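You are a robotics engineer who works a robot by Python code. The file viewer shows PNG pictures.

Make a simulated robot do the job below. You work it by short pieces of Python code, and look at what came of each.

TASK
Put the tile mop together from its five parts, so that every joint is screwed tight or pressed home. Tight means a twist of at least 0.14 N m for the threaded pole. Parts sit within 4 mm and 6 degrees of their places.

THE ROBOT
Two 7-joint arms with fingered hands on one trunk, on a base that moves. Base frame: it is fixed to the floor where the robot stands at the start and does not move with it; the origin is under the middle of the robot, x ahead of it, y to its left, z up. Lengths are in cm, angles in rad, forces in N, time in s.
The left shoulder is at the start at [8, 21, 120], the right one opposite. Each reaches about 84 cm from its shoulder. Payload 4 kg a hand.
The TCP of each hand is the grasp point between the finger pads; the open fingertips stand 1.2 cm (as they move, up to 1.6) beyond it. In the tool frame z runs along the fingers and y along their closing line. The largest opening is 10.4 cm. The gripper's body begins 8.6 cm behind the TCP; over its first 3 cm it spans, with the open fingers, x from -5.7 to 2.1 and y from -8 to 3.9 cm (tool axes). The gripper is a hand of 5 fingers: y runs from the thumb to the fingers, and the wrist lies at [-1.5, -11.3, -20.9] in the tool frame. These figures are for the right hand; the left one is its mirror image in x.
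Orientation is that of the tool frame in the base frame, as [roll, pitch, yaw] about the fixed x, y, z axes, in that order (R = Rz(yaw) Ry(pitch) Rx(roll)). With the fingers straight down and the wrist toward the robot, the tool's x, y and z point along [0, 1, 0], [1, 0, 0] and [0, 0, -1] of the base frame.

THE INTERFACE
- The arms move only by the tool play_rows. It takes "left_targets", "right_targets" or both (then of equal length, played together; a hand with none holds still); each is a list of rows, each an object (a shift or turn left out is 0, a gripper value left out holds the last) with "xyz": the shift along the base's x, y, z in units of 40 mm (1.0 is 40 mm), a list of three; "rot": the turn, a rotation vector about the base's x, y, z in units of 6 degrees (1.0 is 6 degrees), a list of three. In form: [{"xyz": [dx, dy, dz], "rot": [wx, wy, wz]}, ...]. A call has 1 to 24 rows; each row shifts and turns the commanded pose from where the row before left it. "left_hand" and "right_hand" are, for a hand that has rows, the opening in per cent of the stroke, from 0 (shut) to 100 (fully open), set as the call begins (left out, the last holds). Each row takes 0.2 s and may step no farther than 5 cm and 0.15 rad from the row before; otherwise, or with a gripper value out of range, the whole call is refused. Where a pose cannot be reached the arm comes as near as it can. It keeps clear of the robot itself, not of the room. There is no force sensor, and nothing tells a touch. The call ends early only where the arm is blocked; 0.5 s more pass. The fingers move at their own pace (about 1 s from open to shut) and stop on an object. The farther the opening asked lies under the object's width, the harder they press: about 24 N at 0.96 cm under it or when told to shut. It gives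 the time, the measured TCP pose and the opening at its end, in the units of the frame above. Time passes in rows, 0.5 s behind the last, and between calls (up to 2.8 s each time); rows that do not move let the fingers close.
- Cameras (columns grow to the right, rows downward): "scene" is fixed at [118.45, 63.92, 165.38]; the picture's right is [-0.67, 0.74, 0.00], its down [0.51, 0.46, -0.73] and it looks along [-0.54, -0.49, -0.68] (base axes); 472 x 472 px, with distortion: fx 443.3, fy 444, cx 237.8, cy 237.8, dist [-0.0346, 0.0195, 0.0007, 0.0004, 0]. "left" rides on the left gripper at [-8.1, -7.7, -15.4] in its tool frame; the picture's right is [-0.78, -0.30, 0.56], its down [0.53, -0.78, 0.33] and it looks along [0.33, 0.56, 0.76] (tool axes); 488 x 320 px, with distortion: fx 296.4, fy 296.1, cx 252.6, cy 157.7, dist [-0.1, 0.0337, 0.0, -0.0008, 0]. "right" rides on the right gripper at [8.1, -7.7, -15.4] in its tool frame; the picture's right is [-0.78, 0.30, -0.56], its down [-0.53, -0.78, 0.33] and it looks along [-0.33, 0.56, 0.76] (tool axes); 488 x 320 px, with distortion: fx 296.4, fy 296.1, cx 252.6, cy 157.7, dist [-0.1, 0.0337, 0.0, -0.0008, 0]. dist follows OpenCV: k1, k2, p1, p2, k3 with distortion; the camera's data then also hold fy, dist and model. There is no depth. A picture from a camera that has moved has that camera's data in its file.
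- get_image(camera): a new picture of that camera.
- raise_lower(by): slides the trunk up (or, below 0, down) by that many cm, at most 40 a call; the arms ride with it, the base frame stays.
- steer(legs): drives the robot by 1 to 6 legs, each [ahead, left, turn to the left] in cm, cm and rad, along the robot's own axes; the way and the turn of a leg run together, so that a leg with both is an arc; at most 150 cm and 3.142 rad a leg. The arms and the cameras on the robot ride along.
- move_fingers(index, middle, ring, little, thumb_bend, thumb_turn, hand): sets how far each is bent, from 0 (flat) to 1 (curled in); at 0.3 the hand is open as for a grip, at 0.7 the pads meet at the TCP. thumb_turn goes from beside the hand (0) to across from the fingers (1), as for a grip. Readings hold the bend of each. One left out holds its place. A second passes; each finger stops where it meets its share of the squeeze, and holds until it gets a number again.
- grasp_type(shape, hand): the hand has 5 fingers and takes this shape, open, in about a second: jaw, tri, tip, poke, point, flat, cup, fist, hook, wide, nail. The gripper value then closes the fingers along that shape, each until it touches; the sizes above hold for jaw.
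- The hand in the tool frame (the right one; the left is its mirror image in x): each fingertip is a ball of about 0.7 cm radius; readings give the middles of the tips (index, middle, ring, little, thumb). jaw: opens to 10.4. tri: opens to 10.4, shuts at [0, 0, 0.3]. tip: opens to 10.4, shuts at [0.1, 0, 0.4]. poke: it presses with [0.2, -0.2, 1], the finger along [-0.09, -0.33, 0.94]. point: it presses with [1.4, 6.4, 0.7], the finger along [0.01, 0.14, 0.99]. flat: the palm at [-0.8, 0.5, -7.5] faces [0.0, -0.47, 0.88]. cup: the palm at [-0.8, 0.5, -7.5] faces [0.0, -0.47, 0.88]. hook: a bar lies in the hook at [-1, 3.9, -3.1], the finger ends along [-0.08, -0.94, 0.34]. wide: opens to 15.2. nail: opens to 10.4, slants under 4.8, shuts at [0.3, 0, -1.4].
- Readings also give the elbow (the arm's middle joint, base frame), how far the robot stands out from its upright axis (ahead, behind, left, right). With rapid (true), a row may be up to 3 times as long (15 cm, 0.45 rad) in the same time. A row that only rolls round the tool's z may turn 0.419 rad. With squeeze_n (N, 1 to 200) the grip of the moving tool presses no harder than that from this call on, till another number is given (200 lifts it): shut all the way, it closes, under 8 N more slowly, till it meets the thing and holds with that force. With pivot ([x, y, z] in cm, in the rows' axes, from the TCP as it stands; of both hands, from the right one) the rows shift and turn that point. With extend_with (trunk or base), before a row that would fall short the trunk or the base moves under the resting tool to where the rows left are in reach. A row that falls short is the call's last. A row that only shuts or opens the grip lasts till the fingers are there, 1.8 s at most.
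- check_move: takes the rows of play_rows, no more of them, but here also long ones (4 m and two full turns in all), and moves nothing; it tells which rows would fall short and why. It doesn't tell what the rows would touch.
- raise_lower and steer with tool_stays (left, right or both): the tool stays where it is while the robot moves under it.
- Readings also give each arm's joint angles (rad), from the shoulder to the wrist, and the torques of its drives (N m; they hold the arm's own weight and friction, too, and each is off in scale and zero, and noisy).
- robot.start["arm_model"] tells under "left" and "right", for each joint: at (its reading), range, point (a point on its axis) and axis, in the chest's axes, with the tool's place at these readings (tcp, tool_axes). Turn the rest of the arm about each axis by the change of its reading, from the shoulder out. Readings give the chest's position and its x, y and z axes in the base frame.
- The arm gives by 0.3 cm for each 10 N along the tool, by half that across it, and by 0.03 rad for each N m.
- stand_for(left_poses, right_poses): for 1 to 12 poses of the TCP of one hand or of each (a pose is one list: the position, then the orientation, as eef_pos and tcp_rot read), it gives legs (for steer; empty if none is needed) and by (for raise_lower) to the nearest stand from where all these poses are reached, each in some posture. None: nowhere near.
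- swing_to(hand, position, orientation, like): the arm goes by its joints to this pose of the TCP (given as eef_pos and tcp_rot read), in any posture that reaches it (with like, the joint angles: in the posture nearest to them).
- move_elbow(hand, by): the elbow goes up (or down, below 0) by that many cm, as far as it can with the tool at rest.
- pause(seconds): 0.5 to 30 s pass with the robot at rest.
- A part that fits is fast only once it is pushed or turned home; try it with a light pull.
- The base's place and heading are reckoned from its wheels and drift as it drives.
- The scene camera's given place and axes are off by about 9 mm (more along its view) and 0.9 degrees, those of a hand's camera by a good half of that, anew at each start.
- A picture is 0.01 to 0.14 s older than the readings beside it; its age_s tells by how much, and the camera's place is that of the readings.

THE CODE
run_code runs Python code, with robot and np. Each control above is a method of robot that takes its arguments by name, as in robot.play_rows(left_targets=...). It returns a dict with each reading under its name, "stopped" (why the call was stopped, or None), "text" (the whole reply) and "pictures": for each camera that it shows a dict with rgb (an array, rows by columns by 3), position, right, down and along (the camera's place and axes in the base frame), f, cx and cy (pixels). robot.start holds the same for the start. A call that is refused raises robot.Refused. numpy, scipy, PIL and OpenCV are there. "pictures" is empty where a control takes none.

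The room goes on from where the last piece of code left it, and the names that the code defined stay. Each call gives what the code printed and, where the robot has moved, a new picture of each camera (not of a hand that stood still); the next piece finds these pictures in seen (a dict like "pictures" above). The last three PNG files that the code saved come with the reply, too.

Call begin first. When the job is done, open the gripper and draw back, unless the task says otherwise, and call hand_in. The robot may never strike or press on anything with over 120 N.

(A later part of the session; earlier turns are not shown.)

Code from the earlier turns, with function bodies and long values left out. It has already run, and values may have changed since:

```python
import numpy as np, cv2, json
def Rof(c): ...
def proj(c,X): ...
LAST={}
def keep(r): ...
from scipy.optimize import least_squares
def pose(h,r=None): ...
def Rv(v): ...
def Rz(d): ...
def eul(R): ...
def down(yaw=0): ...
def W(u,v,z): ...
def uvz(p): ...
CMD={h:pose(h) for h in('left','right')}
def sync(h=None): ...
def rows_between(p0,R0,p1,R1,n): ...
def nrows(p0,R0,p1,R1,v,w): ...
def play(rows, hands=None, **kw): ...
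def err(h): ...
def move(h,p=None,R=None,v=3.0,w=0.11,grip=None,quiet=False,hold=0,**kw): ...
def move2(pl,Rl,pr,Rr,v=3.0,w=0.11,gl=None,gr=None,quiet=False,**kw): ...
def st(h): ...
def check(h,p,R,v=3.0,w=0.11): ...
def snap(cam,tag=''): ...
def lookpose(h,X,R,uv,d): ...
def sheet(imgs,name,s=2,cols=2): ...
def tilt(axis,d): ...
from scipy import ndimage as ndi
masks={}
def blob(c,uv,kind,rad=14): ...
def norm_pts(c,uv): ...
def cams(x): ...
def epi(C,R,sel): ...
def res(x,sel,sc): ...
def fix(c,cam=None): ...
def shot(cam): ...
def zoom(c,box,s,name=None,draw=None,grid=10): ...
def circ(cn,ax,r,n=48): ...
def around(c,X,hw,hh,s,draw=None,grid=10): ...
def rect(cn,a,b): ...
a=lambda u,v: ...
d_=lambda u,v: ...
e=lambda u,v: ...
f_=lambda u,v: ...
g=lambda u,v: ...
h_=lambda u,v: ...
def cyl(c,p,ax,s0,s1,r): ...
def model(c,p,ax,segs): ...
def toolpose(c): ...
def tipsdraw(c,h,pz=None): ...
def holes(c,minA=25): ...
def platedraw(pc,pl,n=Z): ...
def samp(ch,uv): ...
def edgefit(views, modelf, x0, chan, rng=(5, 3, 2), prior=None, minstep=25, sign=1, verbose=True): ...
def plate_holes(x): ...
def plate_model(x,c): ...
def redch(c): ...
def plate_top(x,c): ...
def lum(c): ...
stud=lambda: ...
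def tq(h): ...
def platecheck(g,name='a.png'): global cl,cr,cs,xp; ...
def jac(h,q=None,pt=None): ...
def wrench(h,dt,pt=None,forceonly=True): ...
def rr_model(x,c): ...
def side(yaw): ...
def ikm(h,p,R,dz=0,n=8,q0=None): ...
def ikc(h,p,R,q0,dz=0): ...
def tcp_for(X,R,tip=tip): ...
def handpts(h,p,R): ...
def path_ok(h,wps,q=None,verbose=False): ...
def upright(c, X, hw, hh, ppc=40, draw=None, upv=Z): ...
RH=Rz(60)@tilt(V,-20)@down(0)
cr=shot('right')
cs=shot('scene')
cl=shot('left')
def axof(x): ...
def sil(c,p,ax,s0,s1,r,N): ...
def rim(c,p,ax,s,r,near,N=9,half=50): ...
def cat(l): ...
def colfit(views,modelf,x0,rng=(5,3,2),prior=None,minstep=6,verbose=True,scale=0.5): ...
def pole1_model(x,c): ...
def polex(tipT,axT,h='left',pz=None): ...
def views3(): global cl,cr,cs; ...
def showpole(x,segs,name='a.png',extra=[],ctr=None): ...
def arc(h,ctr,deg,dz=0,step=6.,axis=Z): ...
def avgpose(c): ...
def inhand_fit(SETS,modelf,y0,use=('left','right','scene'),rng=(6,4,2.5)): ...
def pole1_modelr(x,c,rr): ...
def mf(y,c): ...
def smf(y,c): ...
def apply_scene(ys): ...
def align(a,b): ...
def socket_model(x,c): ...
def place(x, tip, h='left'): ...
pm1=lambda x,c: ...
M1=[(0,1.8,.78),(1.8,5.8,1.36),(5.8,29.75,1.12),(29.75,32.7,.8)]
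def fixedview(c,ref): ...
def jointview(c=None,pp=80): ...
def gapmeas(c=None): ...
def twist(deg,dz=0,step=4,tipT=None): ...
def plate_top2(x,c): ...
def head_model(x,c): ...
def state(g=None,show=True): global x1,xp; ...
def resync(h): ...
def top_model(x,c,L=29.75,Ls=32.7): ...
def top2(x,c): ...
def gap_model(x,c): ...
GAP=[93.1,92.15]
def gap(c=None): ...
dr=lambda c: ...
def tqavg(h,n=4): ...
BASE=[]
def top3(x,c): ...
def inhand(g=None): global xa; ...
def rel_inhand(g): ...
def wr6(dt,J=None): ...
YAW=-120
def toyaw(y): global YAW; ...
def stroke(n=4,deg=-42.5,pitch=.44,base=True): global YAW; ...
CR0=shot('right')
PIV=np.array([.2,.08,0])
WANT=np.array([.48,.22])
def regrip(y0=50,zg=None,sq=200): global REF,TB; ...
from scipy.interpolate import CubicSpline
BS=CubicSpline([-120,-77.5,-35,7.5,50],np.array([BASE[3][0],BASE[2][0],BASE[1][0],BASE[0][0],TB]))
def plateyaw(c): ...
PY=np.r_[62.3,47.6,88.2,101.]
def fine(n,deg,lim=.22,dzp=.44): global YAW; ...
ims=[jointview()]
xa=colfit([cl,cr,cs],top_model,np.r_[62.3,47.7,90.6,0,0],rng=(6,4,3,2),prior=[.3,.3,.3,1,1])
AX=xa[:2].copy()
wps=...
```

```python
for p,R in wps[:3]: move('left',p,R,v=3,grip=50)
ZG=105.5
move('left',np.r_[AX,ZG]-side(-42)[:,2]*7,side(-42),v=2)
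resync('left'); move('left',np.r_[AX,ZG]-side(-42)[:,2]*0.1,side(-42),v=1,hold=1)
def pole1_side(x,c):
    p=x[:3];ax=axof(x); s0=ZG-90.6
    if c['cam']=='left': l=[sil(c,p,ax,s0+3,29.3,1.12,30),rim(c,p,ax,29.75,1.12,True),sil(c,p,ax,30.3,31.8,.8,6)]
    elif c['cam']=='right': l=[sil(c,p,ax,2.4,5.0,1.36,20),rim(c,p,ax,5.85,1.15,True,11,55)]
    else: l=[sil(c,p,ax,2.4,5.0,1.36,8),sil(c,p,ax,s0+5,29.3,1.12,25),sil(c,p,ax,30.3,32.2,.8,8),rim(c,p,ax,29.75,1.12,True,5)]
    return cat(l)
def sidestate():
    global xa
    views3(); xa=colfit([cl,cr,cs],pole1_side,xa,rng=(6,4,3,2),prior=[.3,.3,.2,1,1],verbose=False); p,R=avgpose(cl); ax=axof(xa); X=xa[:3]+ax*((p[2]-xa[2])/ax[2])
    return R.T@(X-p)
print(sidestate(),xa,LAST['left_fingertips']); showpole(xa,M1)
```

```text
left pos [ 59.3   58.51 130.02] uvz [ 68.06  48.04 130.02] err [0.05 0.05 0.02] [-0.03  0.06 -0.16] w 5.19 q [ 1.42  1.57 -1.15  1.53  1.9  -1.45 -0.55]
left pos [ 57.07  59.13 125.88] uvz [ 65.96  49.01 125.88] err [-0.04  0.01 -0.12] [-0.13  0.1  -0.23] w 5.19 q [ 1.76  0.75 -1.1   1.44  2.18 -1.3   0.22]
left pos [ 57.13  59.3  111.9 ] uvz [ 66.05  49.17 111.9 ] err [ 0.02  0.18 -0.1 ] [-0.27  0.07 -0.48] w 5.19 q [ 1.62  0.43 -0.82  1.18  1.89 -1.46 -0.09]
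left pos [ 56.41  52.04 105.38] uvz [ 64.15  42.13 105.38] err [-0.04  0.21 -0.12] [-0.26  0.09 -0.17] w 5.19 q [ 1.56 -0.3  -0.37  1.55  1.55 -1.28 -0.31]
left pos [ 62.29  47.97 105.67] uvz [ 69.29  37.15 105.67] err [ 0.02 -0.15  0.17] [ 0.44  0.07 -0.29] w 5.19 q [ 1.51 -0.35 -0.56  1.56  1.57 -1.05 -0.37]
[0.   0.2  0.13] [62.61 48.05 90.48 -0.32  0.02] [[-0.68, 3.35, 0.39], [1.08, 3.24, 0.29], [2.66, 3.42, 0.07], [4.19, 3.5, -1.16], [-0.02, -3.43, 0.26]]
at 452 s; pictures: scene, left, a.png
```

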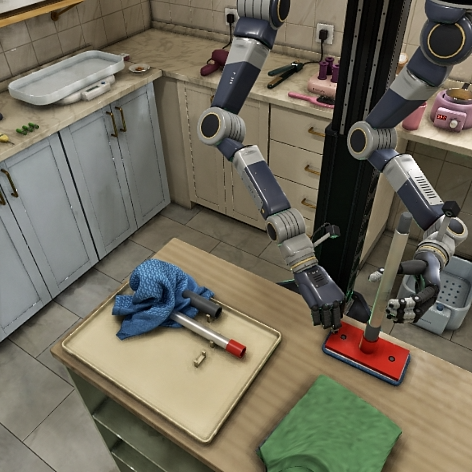

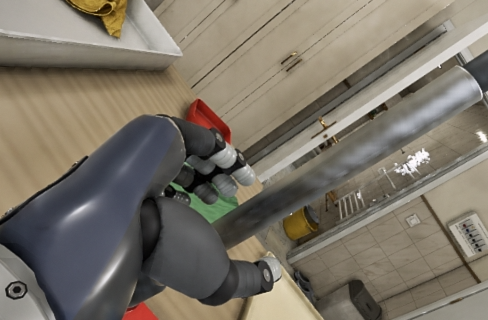

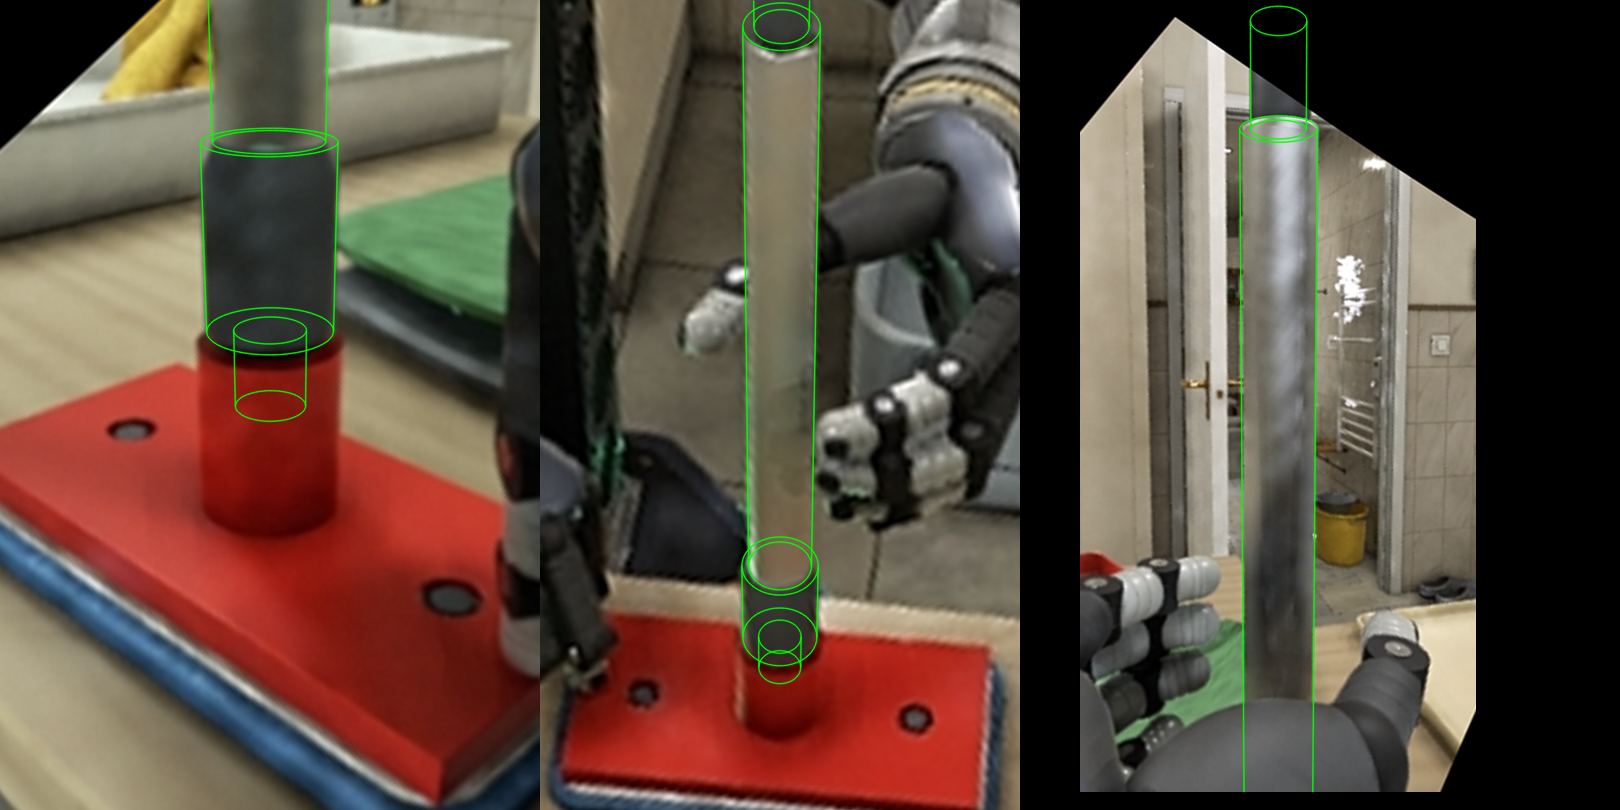

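```python
move('right',CMD['right'][0]+[0,0,2.0],v=.4,hold=1); resync('right'); views3()
xp=colfit([cr,cs],lambda x,c:head_model(np.r_[x[:3],0,0,x[3]],c),np.r_[62.5,48.0,88.05,99],rng=(6,4,3,2),prior=[.5,.5,.2,4]); print(xp)
PC=np.r_[xp[:2],88.05]; PL=Rz(xp[3])[:,0]
move('right',tcp_for(PC-6.35*PL+[0,0,.5],RH),RH,v=.4,hold=1); tR0=tqavg('right',2).mean(0)
for k in range(9):
    move('right',CMD['right'][0]+[0,0,-0.3],v=.2,hold=1,quiet=True); Fz=wrench('right',tq('right')-tR0); print('F',Fz,err('right')[0])
    if Fz[2]<-21: break
CR0=shot('right'); so=PC+[0,0,4.1]; PY[:]=np.r_[PC,xp[3]]; print(plateyaw(CR0)); PC[:2]=PY[:2]; print(gap(CR0),GAP)
PIVS=np.array([0,-.1,-.05])
for i in range(2):
    keep(robot.pause(seconds=.5)); a=sidestate(); print(a,xa); move('left',CMD['left'][0]+CMD['left'][1]@((a-PIVS)*[0,1,1]),v=.3,quiet=True)
SB={}; YAW=-42
SB[YAW]=(tqavg('left',3).mean(0),tqavg('right',3).mean(0))
for k in range(6):
    twist(-11,step=3,tipT=PIVS); YAW-=11; SB[YAW]=(tqavg('left',3).mean(0),tq('right')); print(YAW,sidestate(),err('left'),np.array(LAST['left_joint angles']))
twist(66,step=5,tipT=PIVS); YAW=-42; keep(robot.pause(seconds=.5)); print(sidestate())
```

```text
right pos [63.2  39.88 90.05] uvz [68.86 29.02 90.05] err [ 0.02 -0.08  0.19] [ 0.14  0.13 -0.12] w 0.01 q [-0.01  0.61 -1.32  0.99  0.65 -0.24 -0.03]
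right 161 / 184 0.23; scene 164 / 184 0.29; 
[62.53 48.15 88.06 99.7 ]
right pos [63.64 41.35 89.49] uvz [69.54 30.4  89.49] err [ 0.02 -0.    0.03] [ 0.1   0.02 -0.18] w 0.01 q [-0.1   0.65 -1.3   0.9   0.69 -0.2  -0.01]
F [ 1.08  1.85 -1.39] [-0.08 -0.09 -0.11]
F [ 1.41  2.36 -5.66] [0.07 0.02 0.14]
F [ 0.75  1.16 -7.93] [0.02 0.02 0.42]
F [  2.03   2.62 -12.7 ] [0.18 0.2  0.73]
F [  2.32   3.02 -18.25] [0.17 0.17 1.04]
F [  2.56   2.56 -21.52] [0.18 0.17 1.3 ]
[62.24 47.6  88.2  99.5 ]
0.13 [np.float64(92.49699530966286), np.float64(92.3665991270973)]
[0.   0.45 0.2 ] [62.64 48.09 90.43 -0.19 -0.01]
[-0.   -0.32 -0.13] [62.67 48.1  90.46 -0.79 -0.04]
-53 [ 0.   -0.01 -0.09] (array([ 0.13, -0.09,  0.14]), array([ 0.29, -0.16,  0.06])) [ 1.48 -0.16 -0.6   1.45  1.59 -1.15 -0.29]
-64 [ 0.    0.2  -0.23] (array([ 0.09, -0.25,  0.23]), array([ 0.3 , -0.25, -0.12])) [ 1.43  0.01 -0.65  1.33  1.66 -1.26 -0.25]
-75 [ 0.   -0.03 -0.05] (array([0.07, 0.1 , 0.11]), array([ 0.1 ,  0.03, -0.06])) [ 1.34  0.2  -0.68  1.18  1.75 -1.37 -0.24]
-86 [-0.   -0.03 -0.08] (array([ 0.02, -0.04,  0.11]), array([-0.13, -0.18,  0.17])) [ 1.22  0.37 -0.7   0.99  1.85 -1.48 -0.29]
-97 [ 0.   -0.14 -0.14] (array([ 0.15, -0.15,  0.2 ]), array([ 0.36, -0.15, -0.06])) [ 1.08  0.54 -0.71  0.78  1.92 -1.61 -0.35]
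-108 [-0.   -0.2  -0.15] (array([ 0.27, -0.26, -0.01]), array([-0.14, -0.17, -0.01])) [ 0.9   0.72 -0.71  0.49  1.97 -1.77 -0.46]
[ 0.   -0.15 -0.15]
at 490 s; pictures: scene, right, left
```

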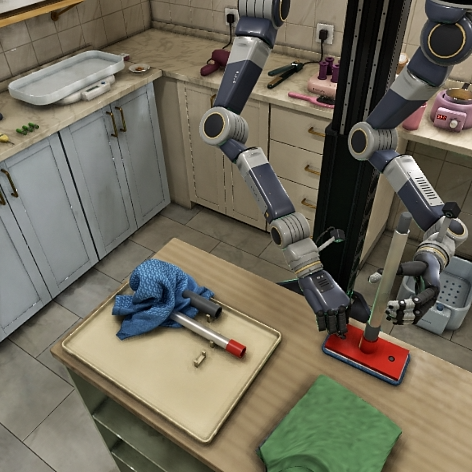

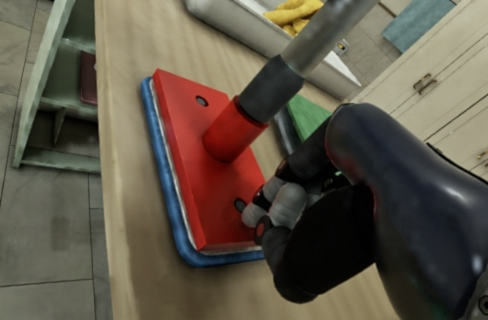

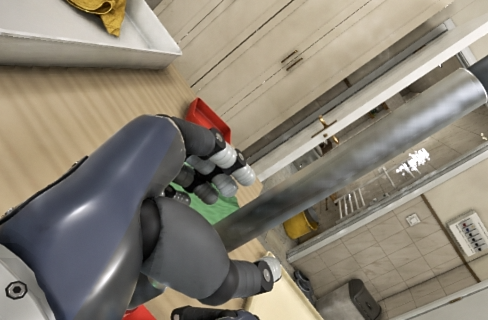

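```python
def wr6s(dt):
    sg=np.array([.15,.15,.1,.15,.03,.03,.025]); J=jac('left'); A_=J.T/sg[:,None]; Aa=np.r_[A_,np.diag([0,0,0,1/.5,1/.5,0])]
    w=np.linalg.lstsq(Aa,np.r_[dt/sg,np.zeros(6)],rcond=None)[0]; return w,np.sqrt(np.linalg.inv(Aa.T@Aa)[5,5])
SEQ=[]
def sidestroke(n,lim=.3):
    global YAW
    for k in range(n):
        twist(-11,dz=-.012,step=2.5,tipT=PIVS); YAW-=11; T=tqavg('left',3).mean(0); a=sidestate(); w_,sd=wr6s(T-SB[YAW][0]); SEQ.append(cr)
        print(YAW,'gap',gap(cr),np.array(GAP),'inh',a[1:],'w',LAST['left_grip_width'],'wr',w_,round(sd,2),'errz',err('left')[1][2].round(2),'plate',plateyaw(cr))
        if LAST['stopped'] or LAST['left_grip_width']<.9 or w_[5]<-lim: print('halt'); return False
    return True
r=move('left',grip=0,hold=5,squeeze_n=200); print(r['left_fingertips']); T=tqavg('left',3).mean(0); print(wr6s(T-SB[-42][0]),sidestate()); SEQ.append(cr); print(gap(cr),GAP,plateyaw(cr))
sidestroke(6); print(LAST['left_fingertips'])
sheet([jointview(c,60) for c in SEQ],'a.png',1,7)
```

```text
left pos [ 62.76  47.95 105.52] uvz [ 69.75  37.06 105.52] err [ 0.17 -0.35  0.02] [ 0.44 -0.08  0.06] w 0.98 q [ 1.53 -0.35 -0.58  1.55  1.57 -1.03 -0.37]
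[[-0.82, 1.05, 0.55], [1.06, 1.19, 0.34], [2.74, 1.34, 0.03], [4.29, 0.95, -1.19], [-0.1, -1.67, 0.35]]
(array([-1.5 ,  0.61,  2.08, -0.18, -0.14,  0.16]), np.float64(0.14116552136692764)) [-0.   -0.17 -0.18]
0.14 [np.float64(92.18649180722184), np.float64(92.04235329534467)] [ 62.12  47.21  88.08 100.44]
-53 gap 0.17 [92.15 91.98] inh [-0.18 -0.19] w 0.98 wr [-1.08  3.86  1.03 -0.27 -0.28 -0.25] 0.16 errz -0.23 plate [62.13 47.13 88.02 99.5 ]
-64 gap 0.14 [92.14 92.  ] inh [-0.26 -0.28] w 0.93 wr [-3.71  1.72  4.46 -0.24  0.21  0.4 ] 0.19 errz -0.35 plate [62.08 47.26 88.01 99.61]
-75 gap 0.14 [92.13 91.99] inh [-0.25 -0.34] w 0.99 wr [-2.46  4.29  3.38 -0.33  0.09 -0.08] 0.21 errz -0.06 plate [62.13 47.19 88.1  99.47]
-86 gap 0.14 [92.13 91.99] inh [-0.35 -0.29] w 0.98 wr [-3.36  4.48  5.05 -0.14  0.33  0.39] 0.23 errz 0.11 plate [62.14 47.36 88.01 99.17]
-97 gap 0.16 [92.13 91.97] inh [-0.42 -0.32] w 0.95 wr [-2.2   6.05  3.55 -0.25  0.28 -0.08] 0.25 errz -0.12 plate [62.12 47.35 87.99 99.38]
-108 gap 0.04 [92.16 92.12] inh [-0.38 -0.33] w 0.9 wr [-0.01  7.02  3.71 -0.34  0.2  -0.47] 0.31 errz -0.01 plate [62.16 47.38 88.15 99.47]
halt
[[-0.69, 0.89, 0.42], [0.95, 1.09, 0.42], [2.81, 1.24, 0.13], [4.36, 0.77, -1.2], [-0.12, -1.83, 0.33]]
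at 513 s; pictures: scene, left
```

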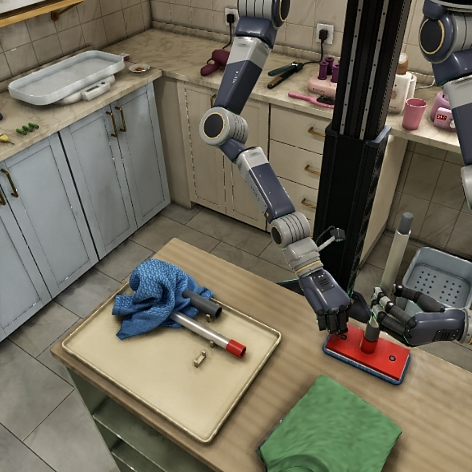

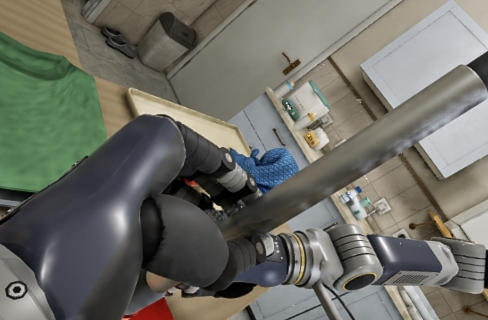

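```python
def unwrap(c,z0,z1,r,ctr,nth=140,nz=120,half=75):
    c=fixedview(c,CR0); w=c['position']-np.r_[ctr,z0]; a0=np.arctan2(w[1],w[0]); th=a0+np.radians(np.linspace(-half,half,nth)); zz=np.linspace(z1,z0,nz)
    X=np.stack([ctr[0]+r*np.cos(th)[None,:]+0*zz[:,None],ctr[1]+r*np.sin(th)[None,:]+0*zz[:,None],zz[:,None]+0*th[None,:]],-1)
    uv=proj(c,X.reshape(-1,3)).reshape(nz,nth,2); return samp(c['rgb'].astype(float).mean(2),uv)
us=[]
for c in SEQ:
    g=colfit([fixedview(c,CR0)],gap_model,np.r_[PC[:2],GAP],rng=(4,3,2),prior=[.2,.2,.5,.5],verbose=False); print(g)
    u=unwrap(c,g[2]+.3,g[2]+3.4,1.36,g[:2]); u=ndi.gaussian_filter(u,2.5); u=u-ndi.gaussian_filter(u,(18,0)); us.append(u)
ims=[np.repeat(np.clip(128+u*25,0,255).astype(np.uint8)[...,None],3,2) for u in us]
sheet(ims,'b.png',1.6,7)
sheet([jointview(c,50) for c in SEQ],'a.png',1,7)
```

```text
[62.5  47.64 92.16 91.97]
[62.39 47.52 92.14 91.97]
[62.34 47.64 92.12 91.96]
[62.42 47.63 92.11 91.94]
[62.38 47.69 92.1  91.93]
[62.35 47.68 92.1  91.92]
[62.49 47.8  92.1  91.98]
at 513 s; pictures: b.png, a.png
```

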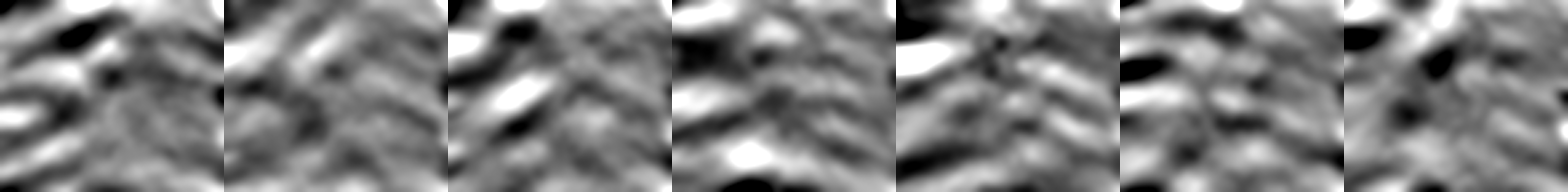

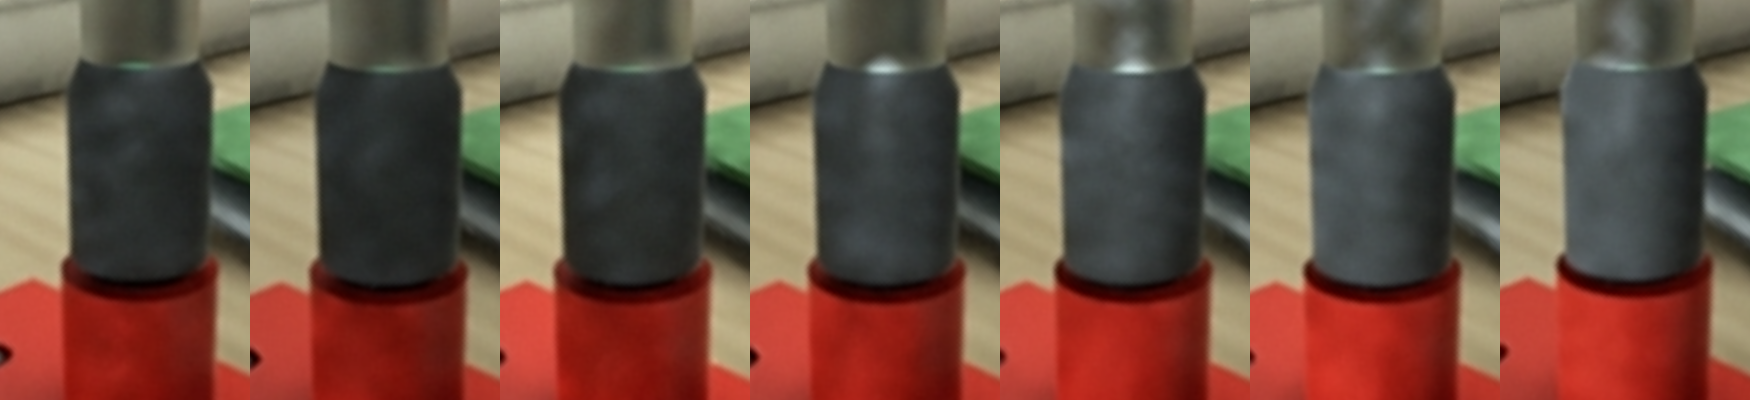

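```python
def seat(c,plot=False):
    c=fixedview(c,CR0); g=colfit([c],gap_model,np.r_[PC[:2],GAP],rng=(4,3,2),prior=[.2,.2,.5,.5],verbose=False)
    w=c['position'][:2]-g[:2]; a0=np.arctan2(w[1],w[0]); th=a0+np.radians(np.linspace(-40,40,41)); img=c['rgb'].astype(float)
    def prof(r,z0,z1,ch):
        zz=np.arange(z0,z1,.01); X=np.stack([g[0]+r*np.cos(th)[None,:]+0*zz[:,None],g[1]+r*np.sin(th)[None,:]+0*zz[:,None],zz[:,None]+0*th[None,:]],-1)
        uv=proj(c,X.reshape(-1,3)).reshape(len(zz),-1,2); return zz,samp(ch,uv).mean(1)
    def edge(zz,p,sg):
        d=np.gradient(ndi.gaussian_filter1d(p,3))*sg; k=np.argmax(d); m=(d>.5*d[k])&(np.abs(np.arange(len(d))-k)<20); return (zz[m]*d[m]).sum()/d[m].sum()
    zb=edge(*prof(1.36,g[2]-.4,g[2]+.4,img[...,1]),1)
    zt=edge(*prof(1.15,g[2]+3.6,g[2]+4.5,img[...,0]),1)
    zr=edge(*prof(1.55,g[2]-.7,g[2]+.2,img[...,0]),-1)
    return np.array([zb-zr,zt-zr]).round(3)
np.set_printoptions(precision=3)
for c in SEQ: print(seat(c))
np.set_printoptions(precision=2)
sheet([upright(fixedview(c,CR0),so,2,1.5,130) for c in (SEQ[0],SEQ[2],SEQ[3],SEQ[4],SEQ[5],SEQ[6])],'a.png',1,3)
```

```text
[0.343 4.31 ]
[0.321 4.293]
[0.319 4.286]
[0.313 4.281]
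[0.299 4.272]
[0.279 4.247]
[0.265 4.24 ]
at 513 s; pictures: a.png
```

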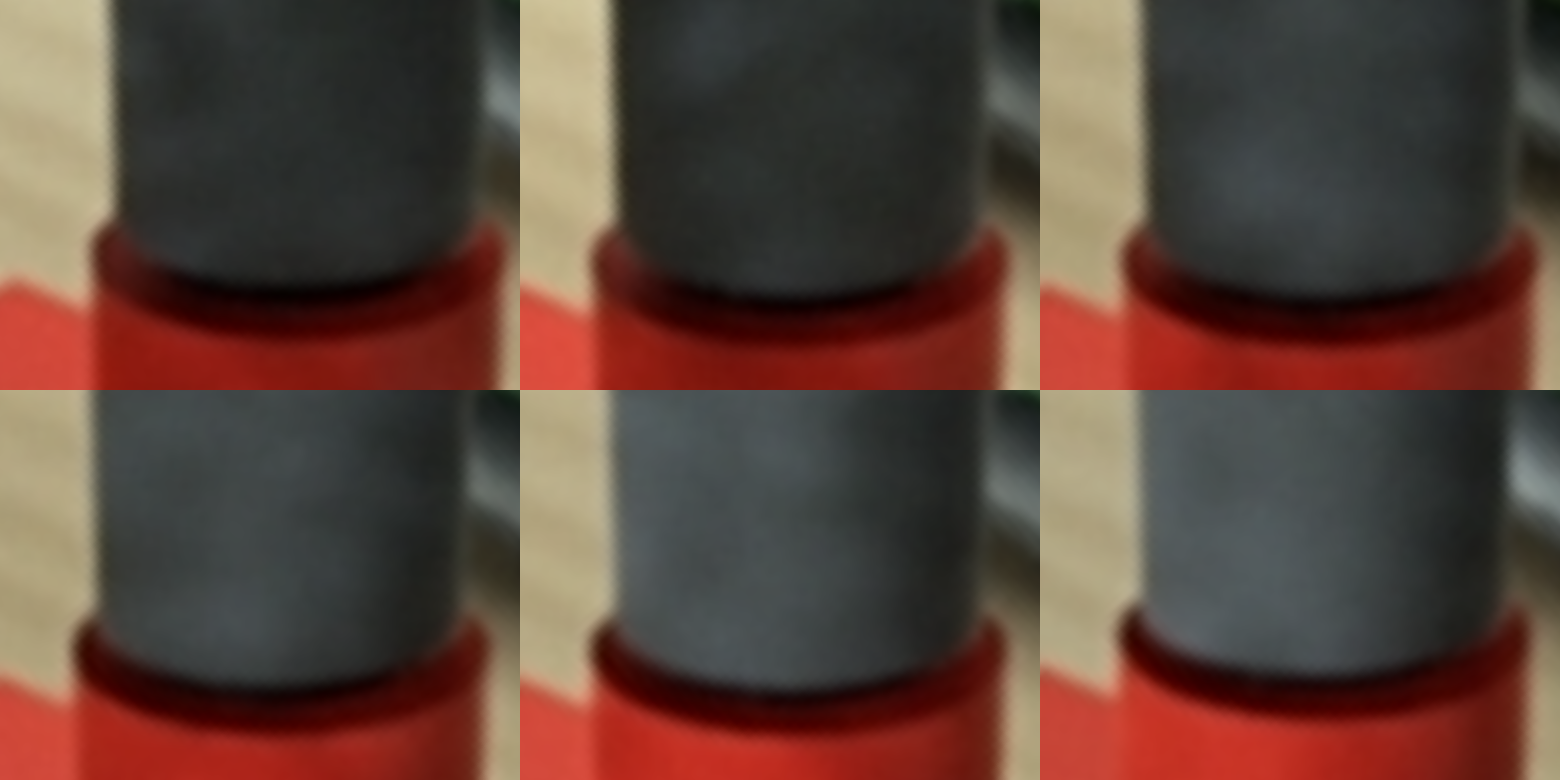

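```python
def regrip_side(sq=200):
    global YAW
    move('left',grip=48,hold=3,quiet=True); twist(-42-YAW,step=5,tipT=PIVS); YAW=-42
    keep(robot.pause(seconds=.5)); resync('left'); move('left',np.r_[CMD['left'][0][:2],ZG],side(-42),v=.3,quiet=True)
    for i in range(2):
        keep(robot.pause(seconds=.5)); a=sidestate(); d=(a-PIVS)*[0,1,1]
        if np.linalg.norm(d)<.12: break
        move('left',CMD['left'][0]+CMD['left'][1]@d*.75,v=.3,quiet=True)
    r=move('left',grip=0,hold=5,squeeze_n=sq,quiet=True); b=sidestate(); print('regrip',a[1:],b[1:],'w',r['left_grip_width'],'seat',seat(cr)*10,'F',wr6s(tq('left')-SB[-42][0])[0][:3])
def sidestroke(n,deg=-22,stop=None):
    global YAW
    for k in range(n):
        twist(deg,dz=.45*deg/360,step=3,tipT=PIVS); YAW+=deg; T=tq('left'); a=sidestate(); SEQ.append(cr); s_=seat(cr)
        w_=wr6s(T-SB[YAW][0])[0] if YAW in SB else None
        print(' ',YAW,'seat mm',s_*10,'inh',a[1:],'w',LAST['left_grip_width'],'wr',w_,'errz',err('left')[1][2].round(2),'plate',plateyaw(cr)[3].round(2))
        if LAST['stopped'] or LAST['left_grip_width']<.6 or (stop and s_[0]<stop): print('halt'); return False
    return True
SEQ=[]
for i in range(2):
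    regrip_side()
    if not sidestroke(3,stop=.07): break
sheet([upright(fixedview(c,CR0),so,2,1.5,130) for c in SEQ[-6:]],'a.png',1,3)
```

```text
regrip [-0.16 -0.18] [-0.24 -0.13] w 1.46 seat [ 2.83 42.5 ] F [-0.8   0.82  3.73]
  -64 seat mm [ 2.54 42.1 ] inh [-0.15 -0.02] w 1.38 wr [-0.41  3.91  3.3  -0.22 -0.44 -0.84] errz -0.0 plate 99.8
  -86 seat mm [ 2.26 41.99] inh [-0.13 -0.1 ] w 1.36 wr [-1.97  3.61  4.27 -0.19 -0.04 -0.01] errz 0.17 plate 99.89
  -108 seat mm [ 1.77 40.93] inh [-0.12 -0.07] w 1.36 wr [-1.87  2.06  6.6   0.22  0.2   0.56] errz 0.05 plate 99.74
regrip [-0.11 -0.07] [-0.05 -0.13] w 1.34 seat [ 1.95 41.45] F [-4.19 -4.86  2.28]
  -64 seat mm [ 1.78 41.28] inh [-0.13 -0.18] w 1.28 wr [-1.24  2.17 -0.08 -0.13 -0.26 -0.56] errz -0.0 plate 100.43
  -86 seat mm [ 1.39 40.81] inh [-0.08 -0.21] w 1.27 wr [ 1.22  3.1   3.02 -0.4  -0.27 -0.74] errz 0.05 plate 100.51
  -108 seat mm [ 1.14 39.45] inh [-0.14 -0.24] w 1.26 wr [-5.61 -1.63  6.83  0.55  0.46  1.27] errz 0.22 plate 100.56
at 552 s; pictures: scene, left, a.png
```

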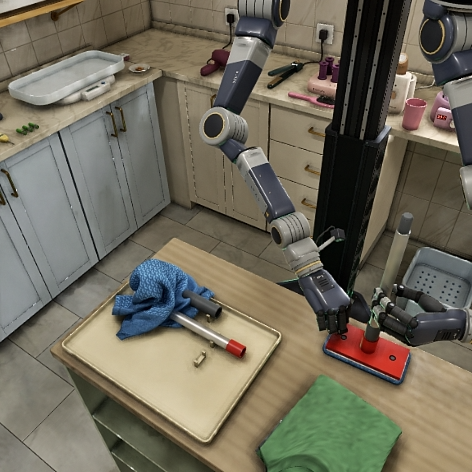

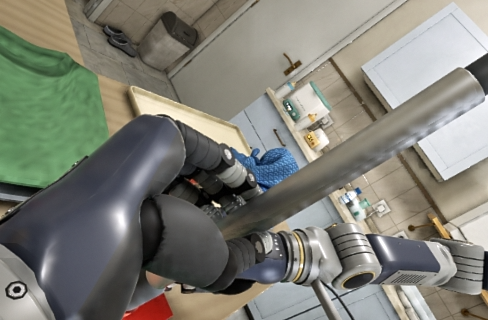

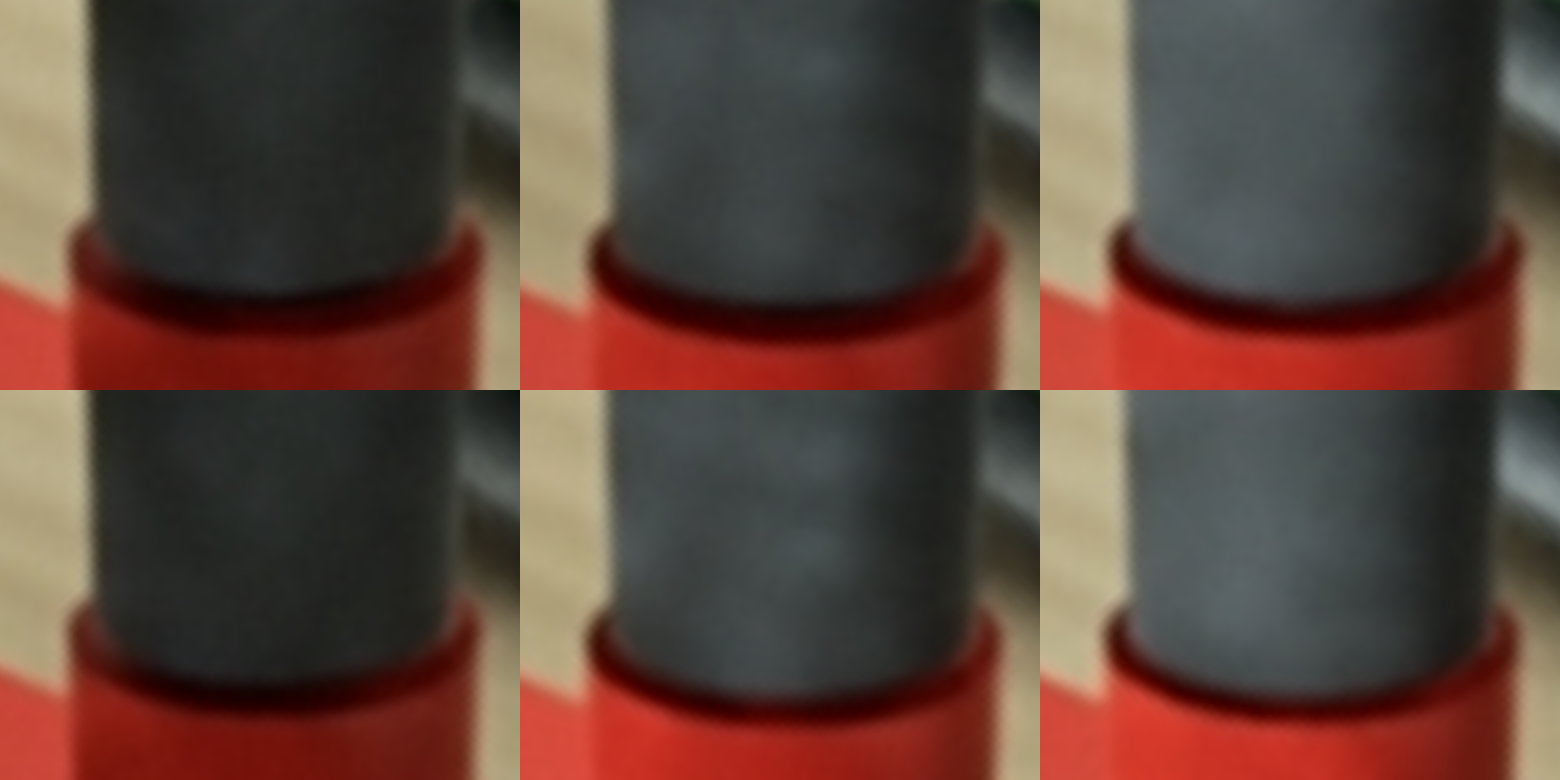

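```python
def sidestroke(n,deg=-11):
    global YAW
    y0=plateyaw(cr)[3]; w0=LAST['left_grip_width']
    for k in range(n):
        twist(deg,dz=.45*deg/360,step=2.5,tipT=PIVS); YAW+=deg; a=sidestate(); SEQ.append(cr); s_=seat(cr); py=plateyaw(cr)[3]
        print(' ',YAW,'seat mm',s_*10,'inh',a[1:],'w',LAST['left_grip_width'],'tips',np.array(LAST['left_fingertips'])[[0,1,2,4],1],'errz',err('left')[1][2].round(2),'plate',py.round(2))
        if LAST['stopped'] or LAST['left_grip_width']<w0-.45 or py<y0-3: print('halt'); return False
    return True
SEQ=[]
for i in range(2):
    regrip_side()
    if not sidestroke(6): break
sheet([upright(fixedview(c,CR0),so,2,1.5,100) for c in SEQ[-12:]],'a.png',1,4)
```

```text
regrip [-0.08 -0.07] [-0.07 -0.16] w 1.5 seat [ 1.38 40.59] F [0.07 0.21 0.21]
  -53 seat mm [ 1.21 40.34] inh [-0.03 -0.05] w 1.48 tips [ 1.42  1.43  1.45 -1.6 ] errz 0.28 plate 100.68
  -64 seat mm [ 1.2  40.29] inh [-0.05 -0.06] w 1.48 tips [ 1.42  1.43  1.53 -1.6 ] errz -0.0 plate 100.68
  -75 seat mm [ 1.06 40.  ] inh [-0.02 -0.02] w 1.46 tips [ 1.42  1.42  1.52 -1.6 ] errz 0.23 plate 100.7
  -86 seat mm [ 0.93 39.82] inh [-0.08 -0.06] w 1.46 tips [ 1.42  1.42  1.52 -1.6 ] errz 0.11 plate 100.77
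  -97 seat mm [ 0.82 39.47] inh [-0.09 -0.08] w 1.46 tips [ 1.42  1.42  1.52 -1.6 ] errz 0.11 plate 100.68
  -108 seat mm [ 0.8  39.21] inh [-0.11 -0.1 ] w 1.46 tips [ 1.42  1.42  1.52 -1.6 ] errz 0.22 plate 100.54
regrip [-0.19 -0.03] [-0.29 -0.15] w 1.15 seat [ 0.9  39.72] F [-2.16 -2.14 -0.41]
  -53 seat mm [ 0.9  39.67] inh [-0.29 -0.02] w 1.06 tips [ 1.24  1.17  1.22 -1.84] errz 0.57 plate 100.66
  -64 seat mm [ 0.82 39.6 ] inh [-0.34 -0.01] w 1.0 tips [ 1.2   1.17  1.28 -1.93] errz 0.57 plate 100.63
  -75 seat mm [ 0.7  39.63] inh [-0.36 -0.06] w 0.97 tips [ 1.12  1.06  1.19 -1.93] errz 0.51 plate 100.48
  -86 seat mm [ 0.69 39.59] inh [-0.34 -0.15] w 0.99 tips [ 1.11  1.05  1.17 -1.93] errz 0.22 plate 100.39
  -97 seat mm [ 0.75 39.44] inh [-0.34 -0.27] w 0.93 tips [ 1.16  1.05  1.17 -1.77] errz 0.34 plate 100.3
  -108 seat mm [ 0.7  39.48] inh [-0.29 -0.47] w 0.91 tips [ 1.03  1.    1.17 -1.7 ] errz 0.22 plate 100.17
at 592 s; pictures: scene, left, a.png
```

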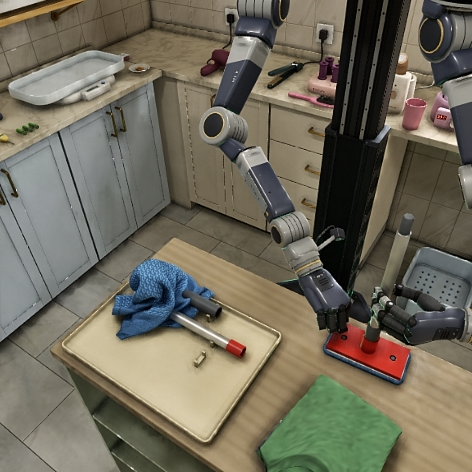

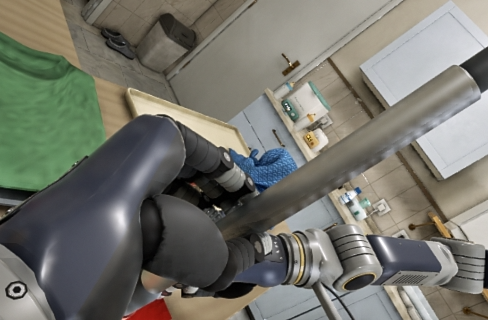

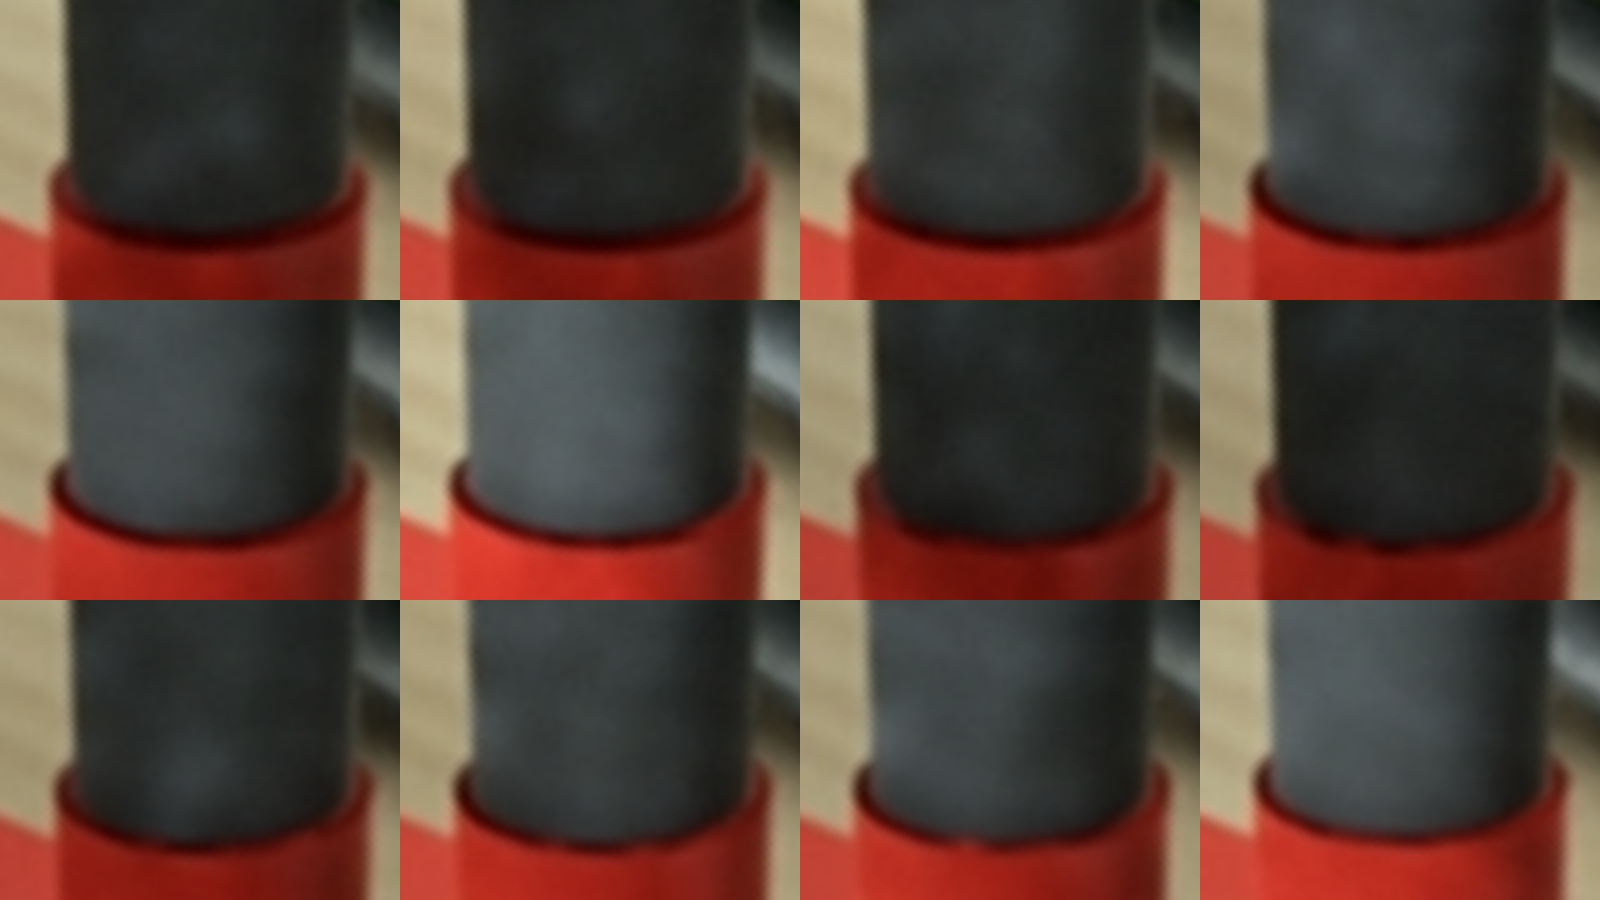

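```python
SEQ=[]
regrip_side(); sidestroke(5)
move('left',grip=48,hold=3,quiet=True); twist(-42-YAW,step=5,tipT=PIVS); YAW=-42
for i in range(3):
    keep(robot.pause(seconds=.5)); c=shot('right'); print(seat(c)*10,plateyaw(c))
sheet([upright(fixedview(c,CR0),so,2,1.5,100) for c in SEQ+[c]],'a.png',1,3)
```

```text
regrip [-0.14  0.02] [-0.13  0.1 ] w 1.33 seat [ 0.81 39.33] F [-1.27 -1.73 -0.19]
  -53 seat mm [ 0.7  39.46] inh [-0.35  0.08] w 1.15 tips [ 1.19  1.2   1.18 -1.93] errz 0.51 plate 100.65
  -64 seat mm [ 0.64 39.51] inh [-0.38  0.04] w 1.08 tips [ 1.16  1.2   1.18 -1.93] errz 0.57 plate 100.6
  -75 seat mm [ 0.94 39.44] inh [-0.16 -0.2 ] w 1.08 tips [ 1.16  1.2   1.27 -1.74] errz 0.68 plate 100.58
  -86 seat mm [ 0.78 39.54] inh [-0.34 -0.34] w 1.05 tips [ 1.09  1.13  1.27 -1.74] errz 0.34 plate 100.32
  -97 seat mm [ 0.75 39.56] inh [-0.29 -0.48] w 1.04 tips [ 0.96  1.13  1.15 -1.74] errz 0.74 plate 101.97
[ 0.79 39.39] [ 62.16  47.48  88.16 100.66]
[ 0.92 39.27] [ 62.2   47.5   88.08 100.62]
[ 0.75 39.38] [ 62.2   47.49  88.1  100.52]
at 617 s; pictures: scene, left, a.png
```

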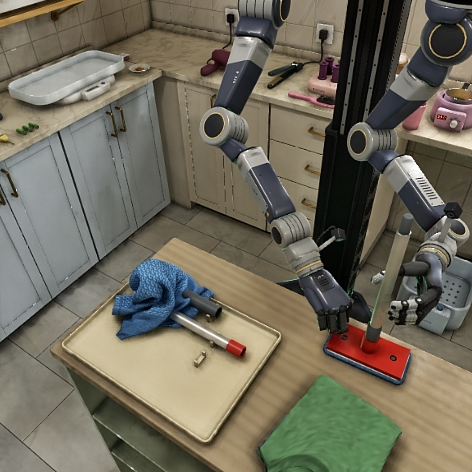

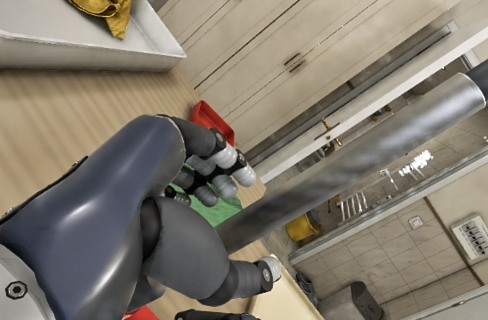

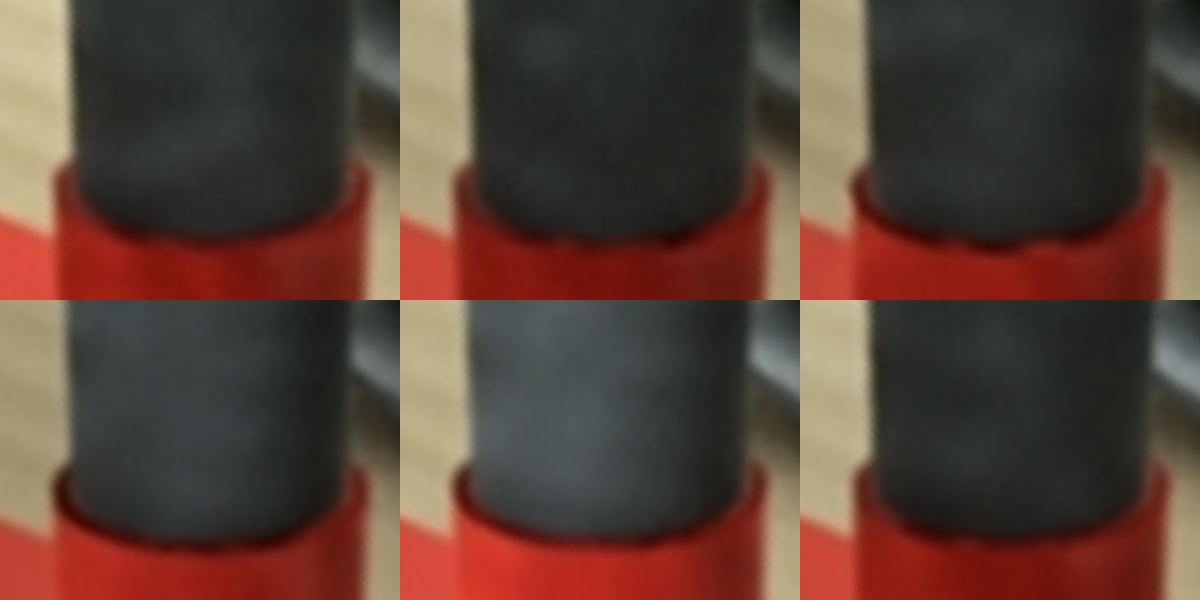

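```python
def spring(ca,cb):
    ga=cv2.cvtColor(ca['rgb'],cv2.COLOR_RGB2GRAY); gb=cv2.cvtColor(cb['rgb'],cv2.COLOR_RGB2GRAY)
    m=masks['left'].copy(); cv2.line(m,(200,240),(488,60),0,90); cv2.circle(m,(240,210),85,0,-1)
    p0=cv2.goodFeaturesToTrack(ga,400,.01,5,mask=m); p1,ok,_=cv2.calcOpticalFlowPyrLK(ga,gb,p0,None,winSize=(15,15),maxLevel=1)
    ok=ok[:,0]==1; a=np.c_[norm_pts(ca,p0[ok,0]),np.ones(ok.sum())]; b=np.c_[norm_pts(ca,p1[ok,0]),np.ones(ok.sum())]
    a/=np.linalg.norm(a,axis=1,keepdims=True); b/=np.linalg.norm(b,axis=1,keepdims=True); R=Rof(ca); a=a@R.T; b=b@R.T
    far=a[:,2]>-.3
    o=least_squares(lambda w:((b[far]@Rv(w).T-a[far])*296).ravel(),np.zeros(3),loss='cauchy',f_scale=.2)
    return np.degrees(o.x),far.sum()   # turn of the hand from a to b
for deg in (0,-14,-14,0):
    regrip_side()
    if deg: twist(deg,step=2,tipT=PIVS); YAW+=deg
    Ta=tqavg('left',3).mean(0); ca=shot('left'); move('left',grip=40,hold=3,quiet=True); Tb=tqavg('left',3).mean(0); cb=shot('left')
    w,n=spring(ca,cb); print('twist',deg,'spring deg',w.round(3),n,'=> Nm',(np.radians(w)/.03).round(2),'from drives',wr6s(Ta-Tb)[0])
```

```text
regrip [-0.08 -0.15] [-0.11 -0.13] w 1.37 seat [ 0.7  39.44] F [-2.46  0.63 -1.64]
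twist 0 spring deg [-0.22  0.16  0.04] 207 => Nm [-0.13  0.09  0.02] from drives [-2.28  0.2  -2.31 -0.17  0.23  0.26]
regrip [-0.11 -0.  ] [0.04 0.02] w 1.13 seat [ 0.75 39.4 ] F [-1.12 -1.19 -3.18]
twist -14 spring deg [-0.37 -0.1  -0.22] 161 => Nm [-0.22 -0.06 -0.13] from drives [-3.49  1.68 -1.55 -0.26 -0.28 -0.47]
regrip [-0.07 -0.12] [-0.2  -0.09] w 1.12 seat [ 0.69 39.46] F [-1.57 -3.51  0.81]
twist -14 spring deg [-0.46 -0.06 -0.2 ] 153 => Nm [-0.27 -0.04 -0.12] from drives [-2.55  1.63 -1.24 -0.34 -0.33 -0.84]
regrip [-0.14 -0.05] [-0.14 -0.15] w 1.06 seat [ 0.61 39.43] F [-0.08  0.58 -1.67]
twist 0 spring deg [-0.4   0.12  0.02] 202 => Nm [-0.23  0.07  0.01] from drives [-1.14 -1.38  0.4  -0.26  0.27  0.2 ]
at 671 s; pictures: scene, left
```

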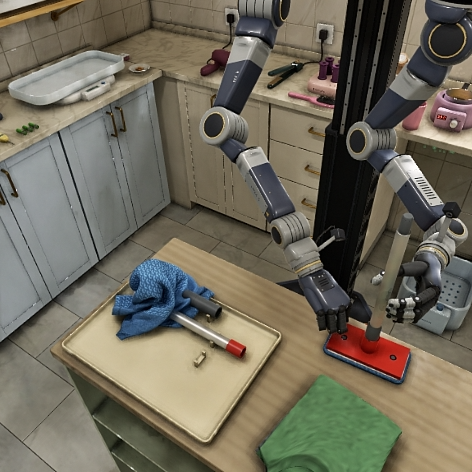

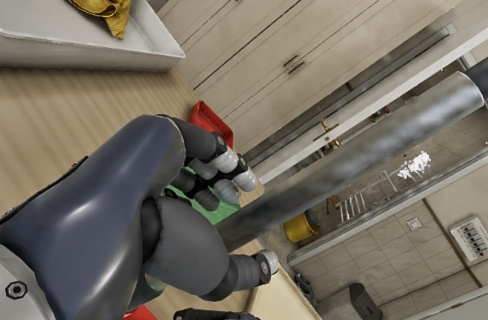

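```python
def springtest(deg,step=3,wait=0):
    global YAW
    ctr=CMD['left'][0]+CMD['left'][1]@PIVS
    play({'left':arc('left',ctr,deg,step=step)}); YAW+=deg; ca=shot('left'); w0=LAST['left_grip_width']; tips=np.array(LAST['left_fingertips'])[[0,1,2,4],1]
    keep(robot.pause(seconds=2)); cm=shot('left')
    move('left',grip=40,hold=3,quiet=True); keep(robot.pause(seconds=.5)); cb=shot('left')
    w,n=spring(ca,cb); w2,n=spring(cm,cb); print('twist',deg,'Nm at once',(np.radians(w)/.03).round(2),'after 2 s',(np.radians(w2)/.03).round(2),'w',w0,tips)
for deg in (-30,-45):
    regrip_side(); springtest(deg)
# control: same move with open fingers
twist(-42-YAW,step=5,tipT=PIVS); YAW=-42; springtest(-30)
```

```text
regrip [-0.09 -0.05] [-0.06 -0.05] w 1.16 seat [ 0.96 39.46] F [-0.94  3.37  0.79]
twist -30 Nm at once [-0.42  0.02 -0.21] after 2 s [-0.46 -0.   -0.15] w 1.03 [ 1.07  1.18  1.25 -1.51]
regrip [-0.08 -0.1 ] [-0.19 -0.38] w 1.25 seat [ 0.75 39.5 ] F [-2.28  0.51 -1.23]
twist -45 Nm at once [-0.57  0.23 -0.23] after 2 s [-0.32  0.26  0.08] w 1.05 [ 0.86  0.89  1.25 -1.52]
twist -30 Nm at once [-0.    0.   -0.12] after 2 s [0.   0.01 0.  ] w 4.2 [ 2.81  2.88  2.82 -3.11]
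at 710 s; pictures: scene, left
```

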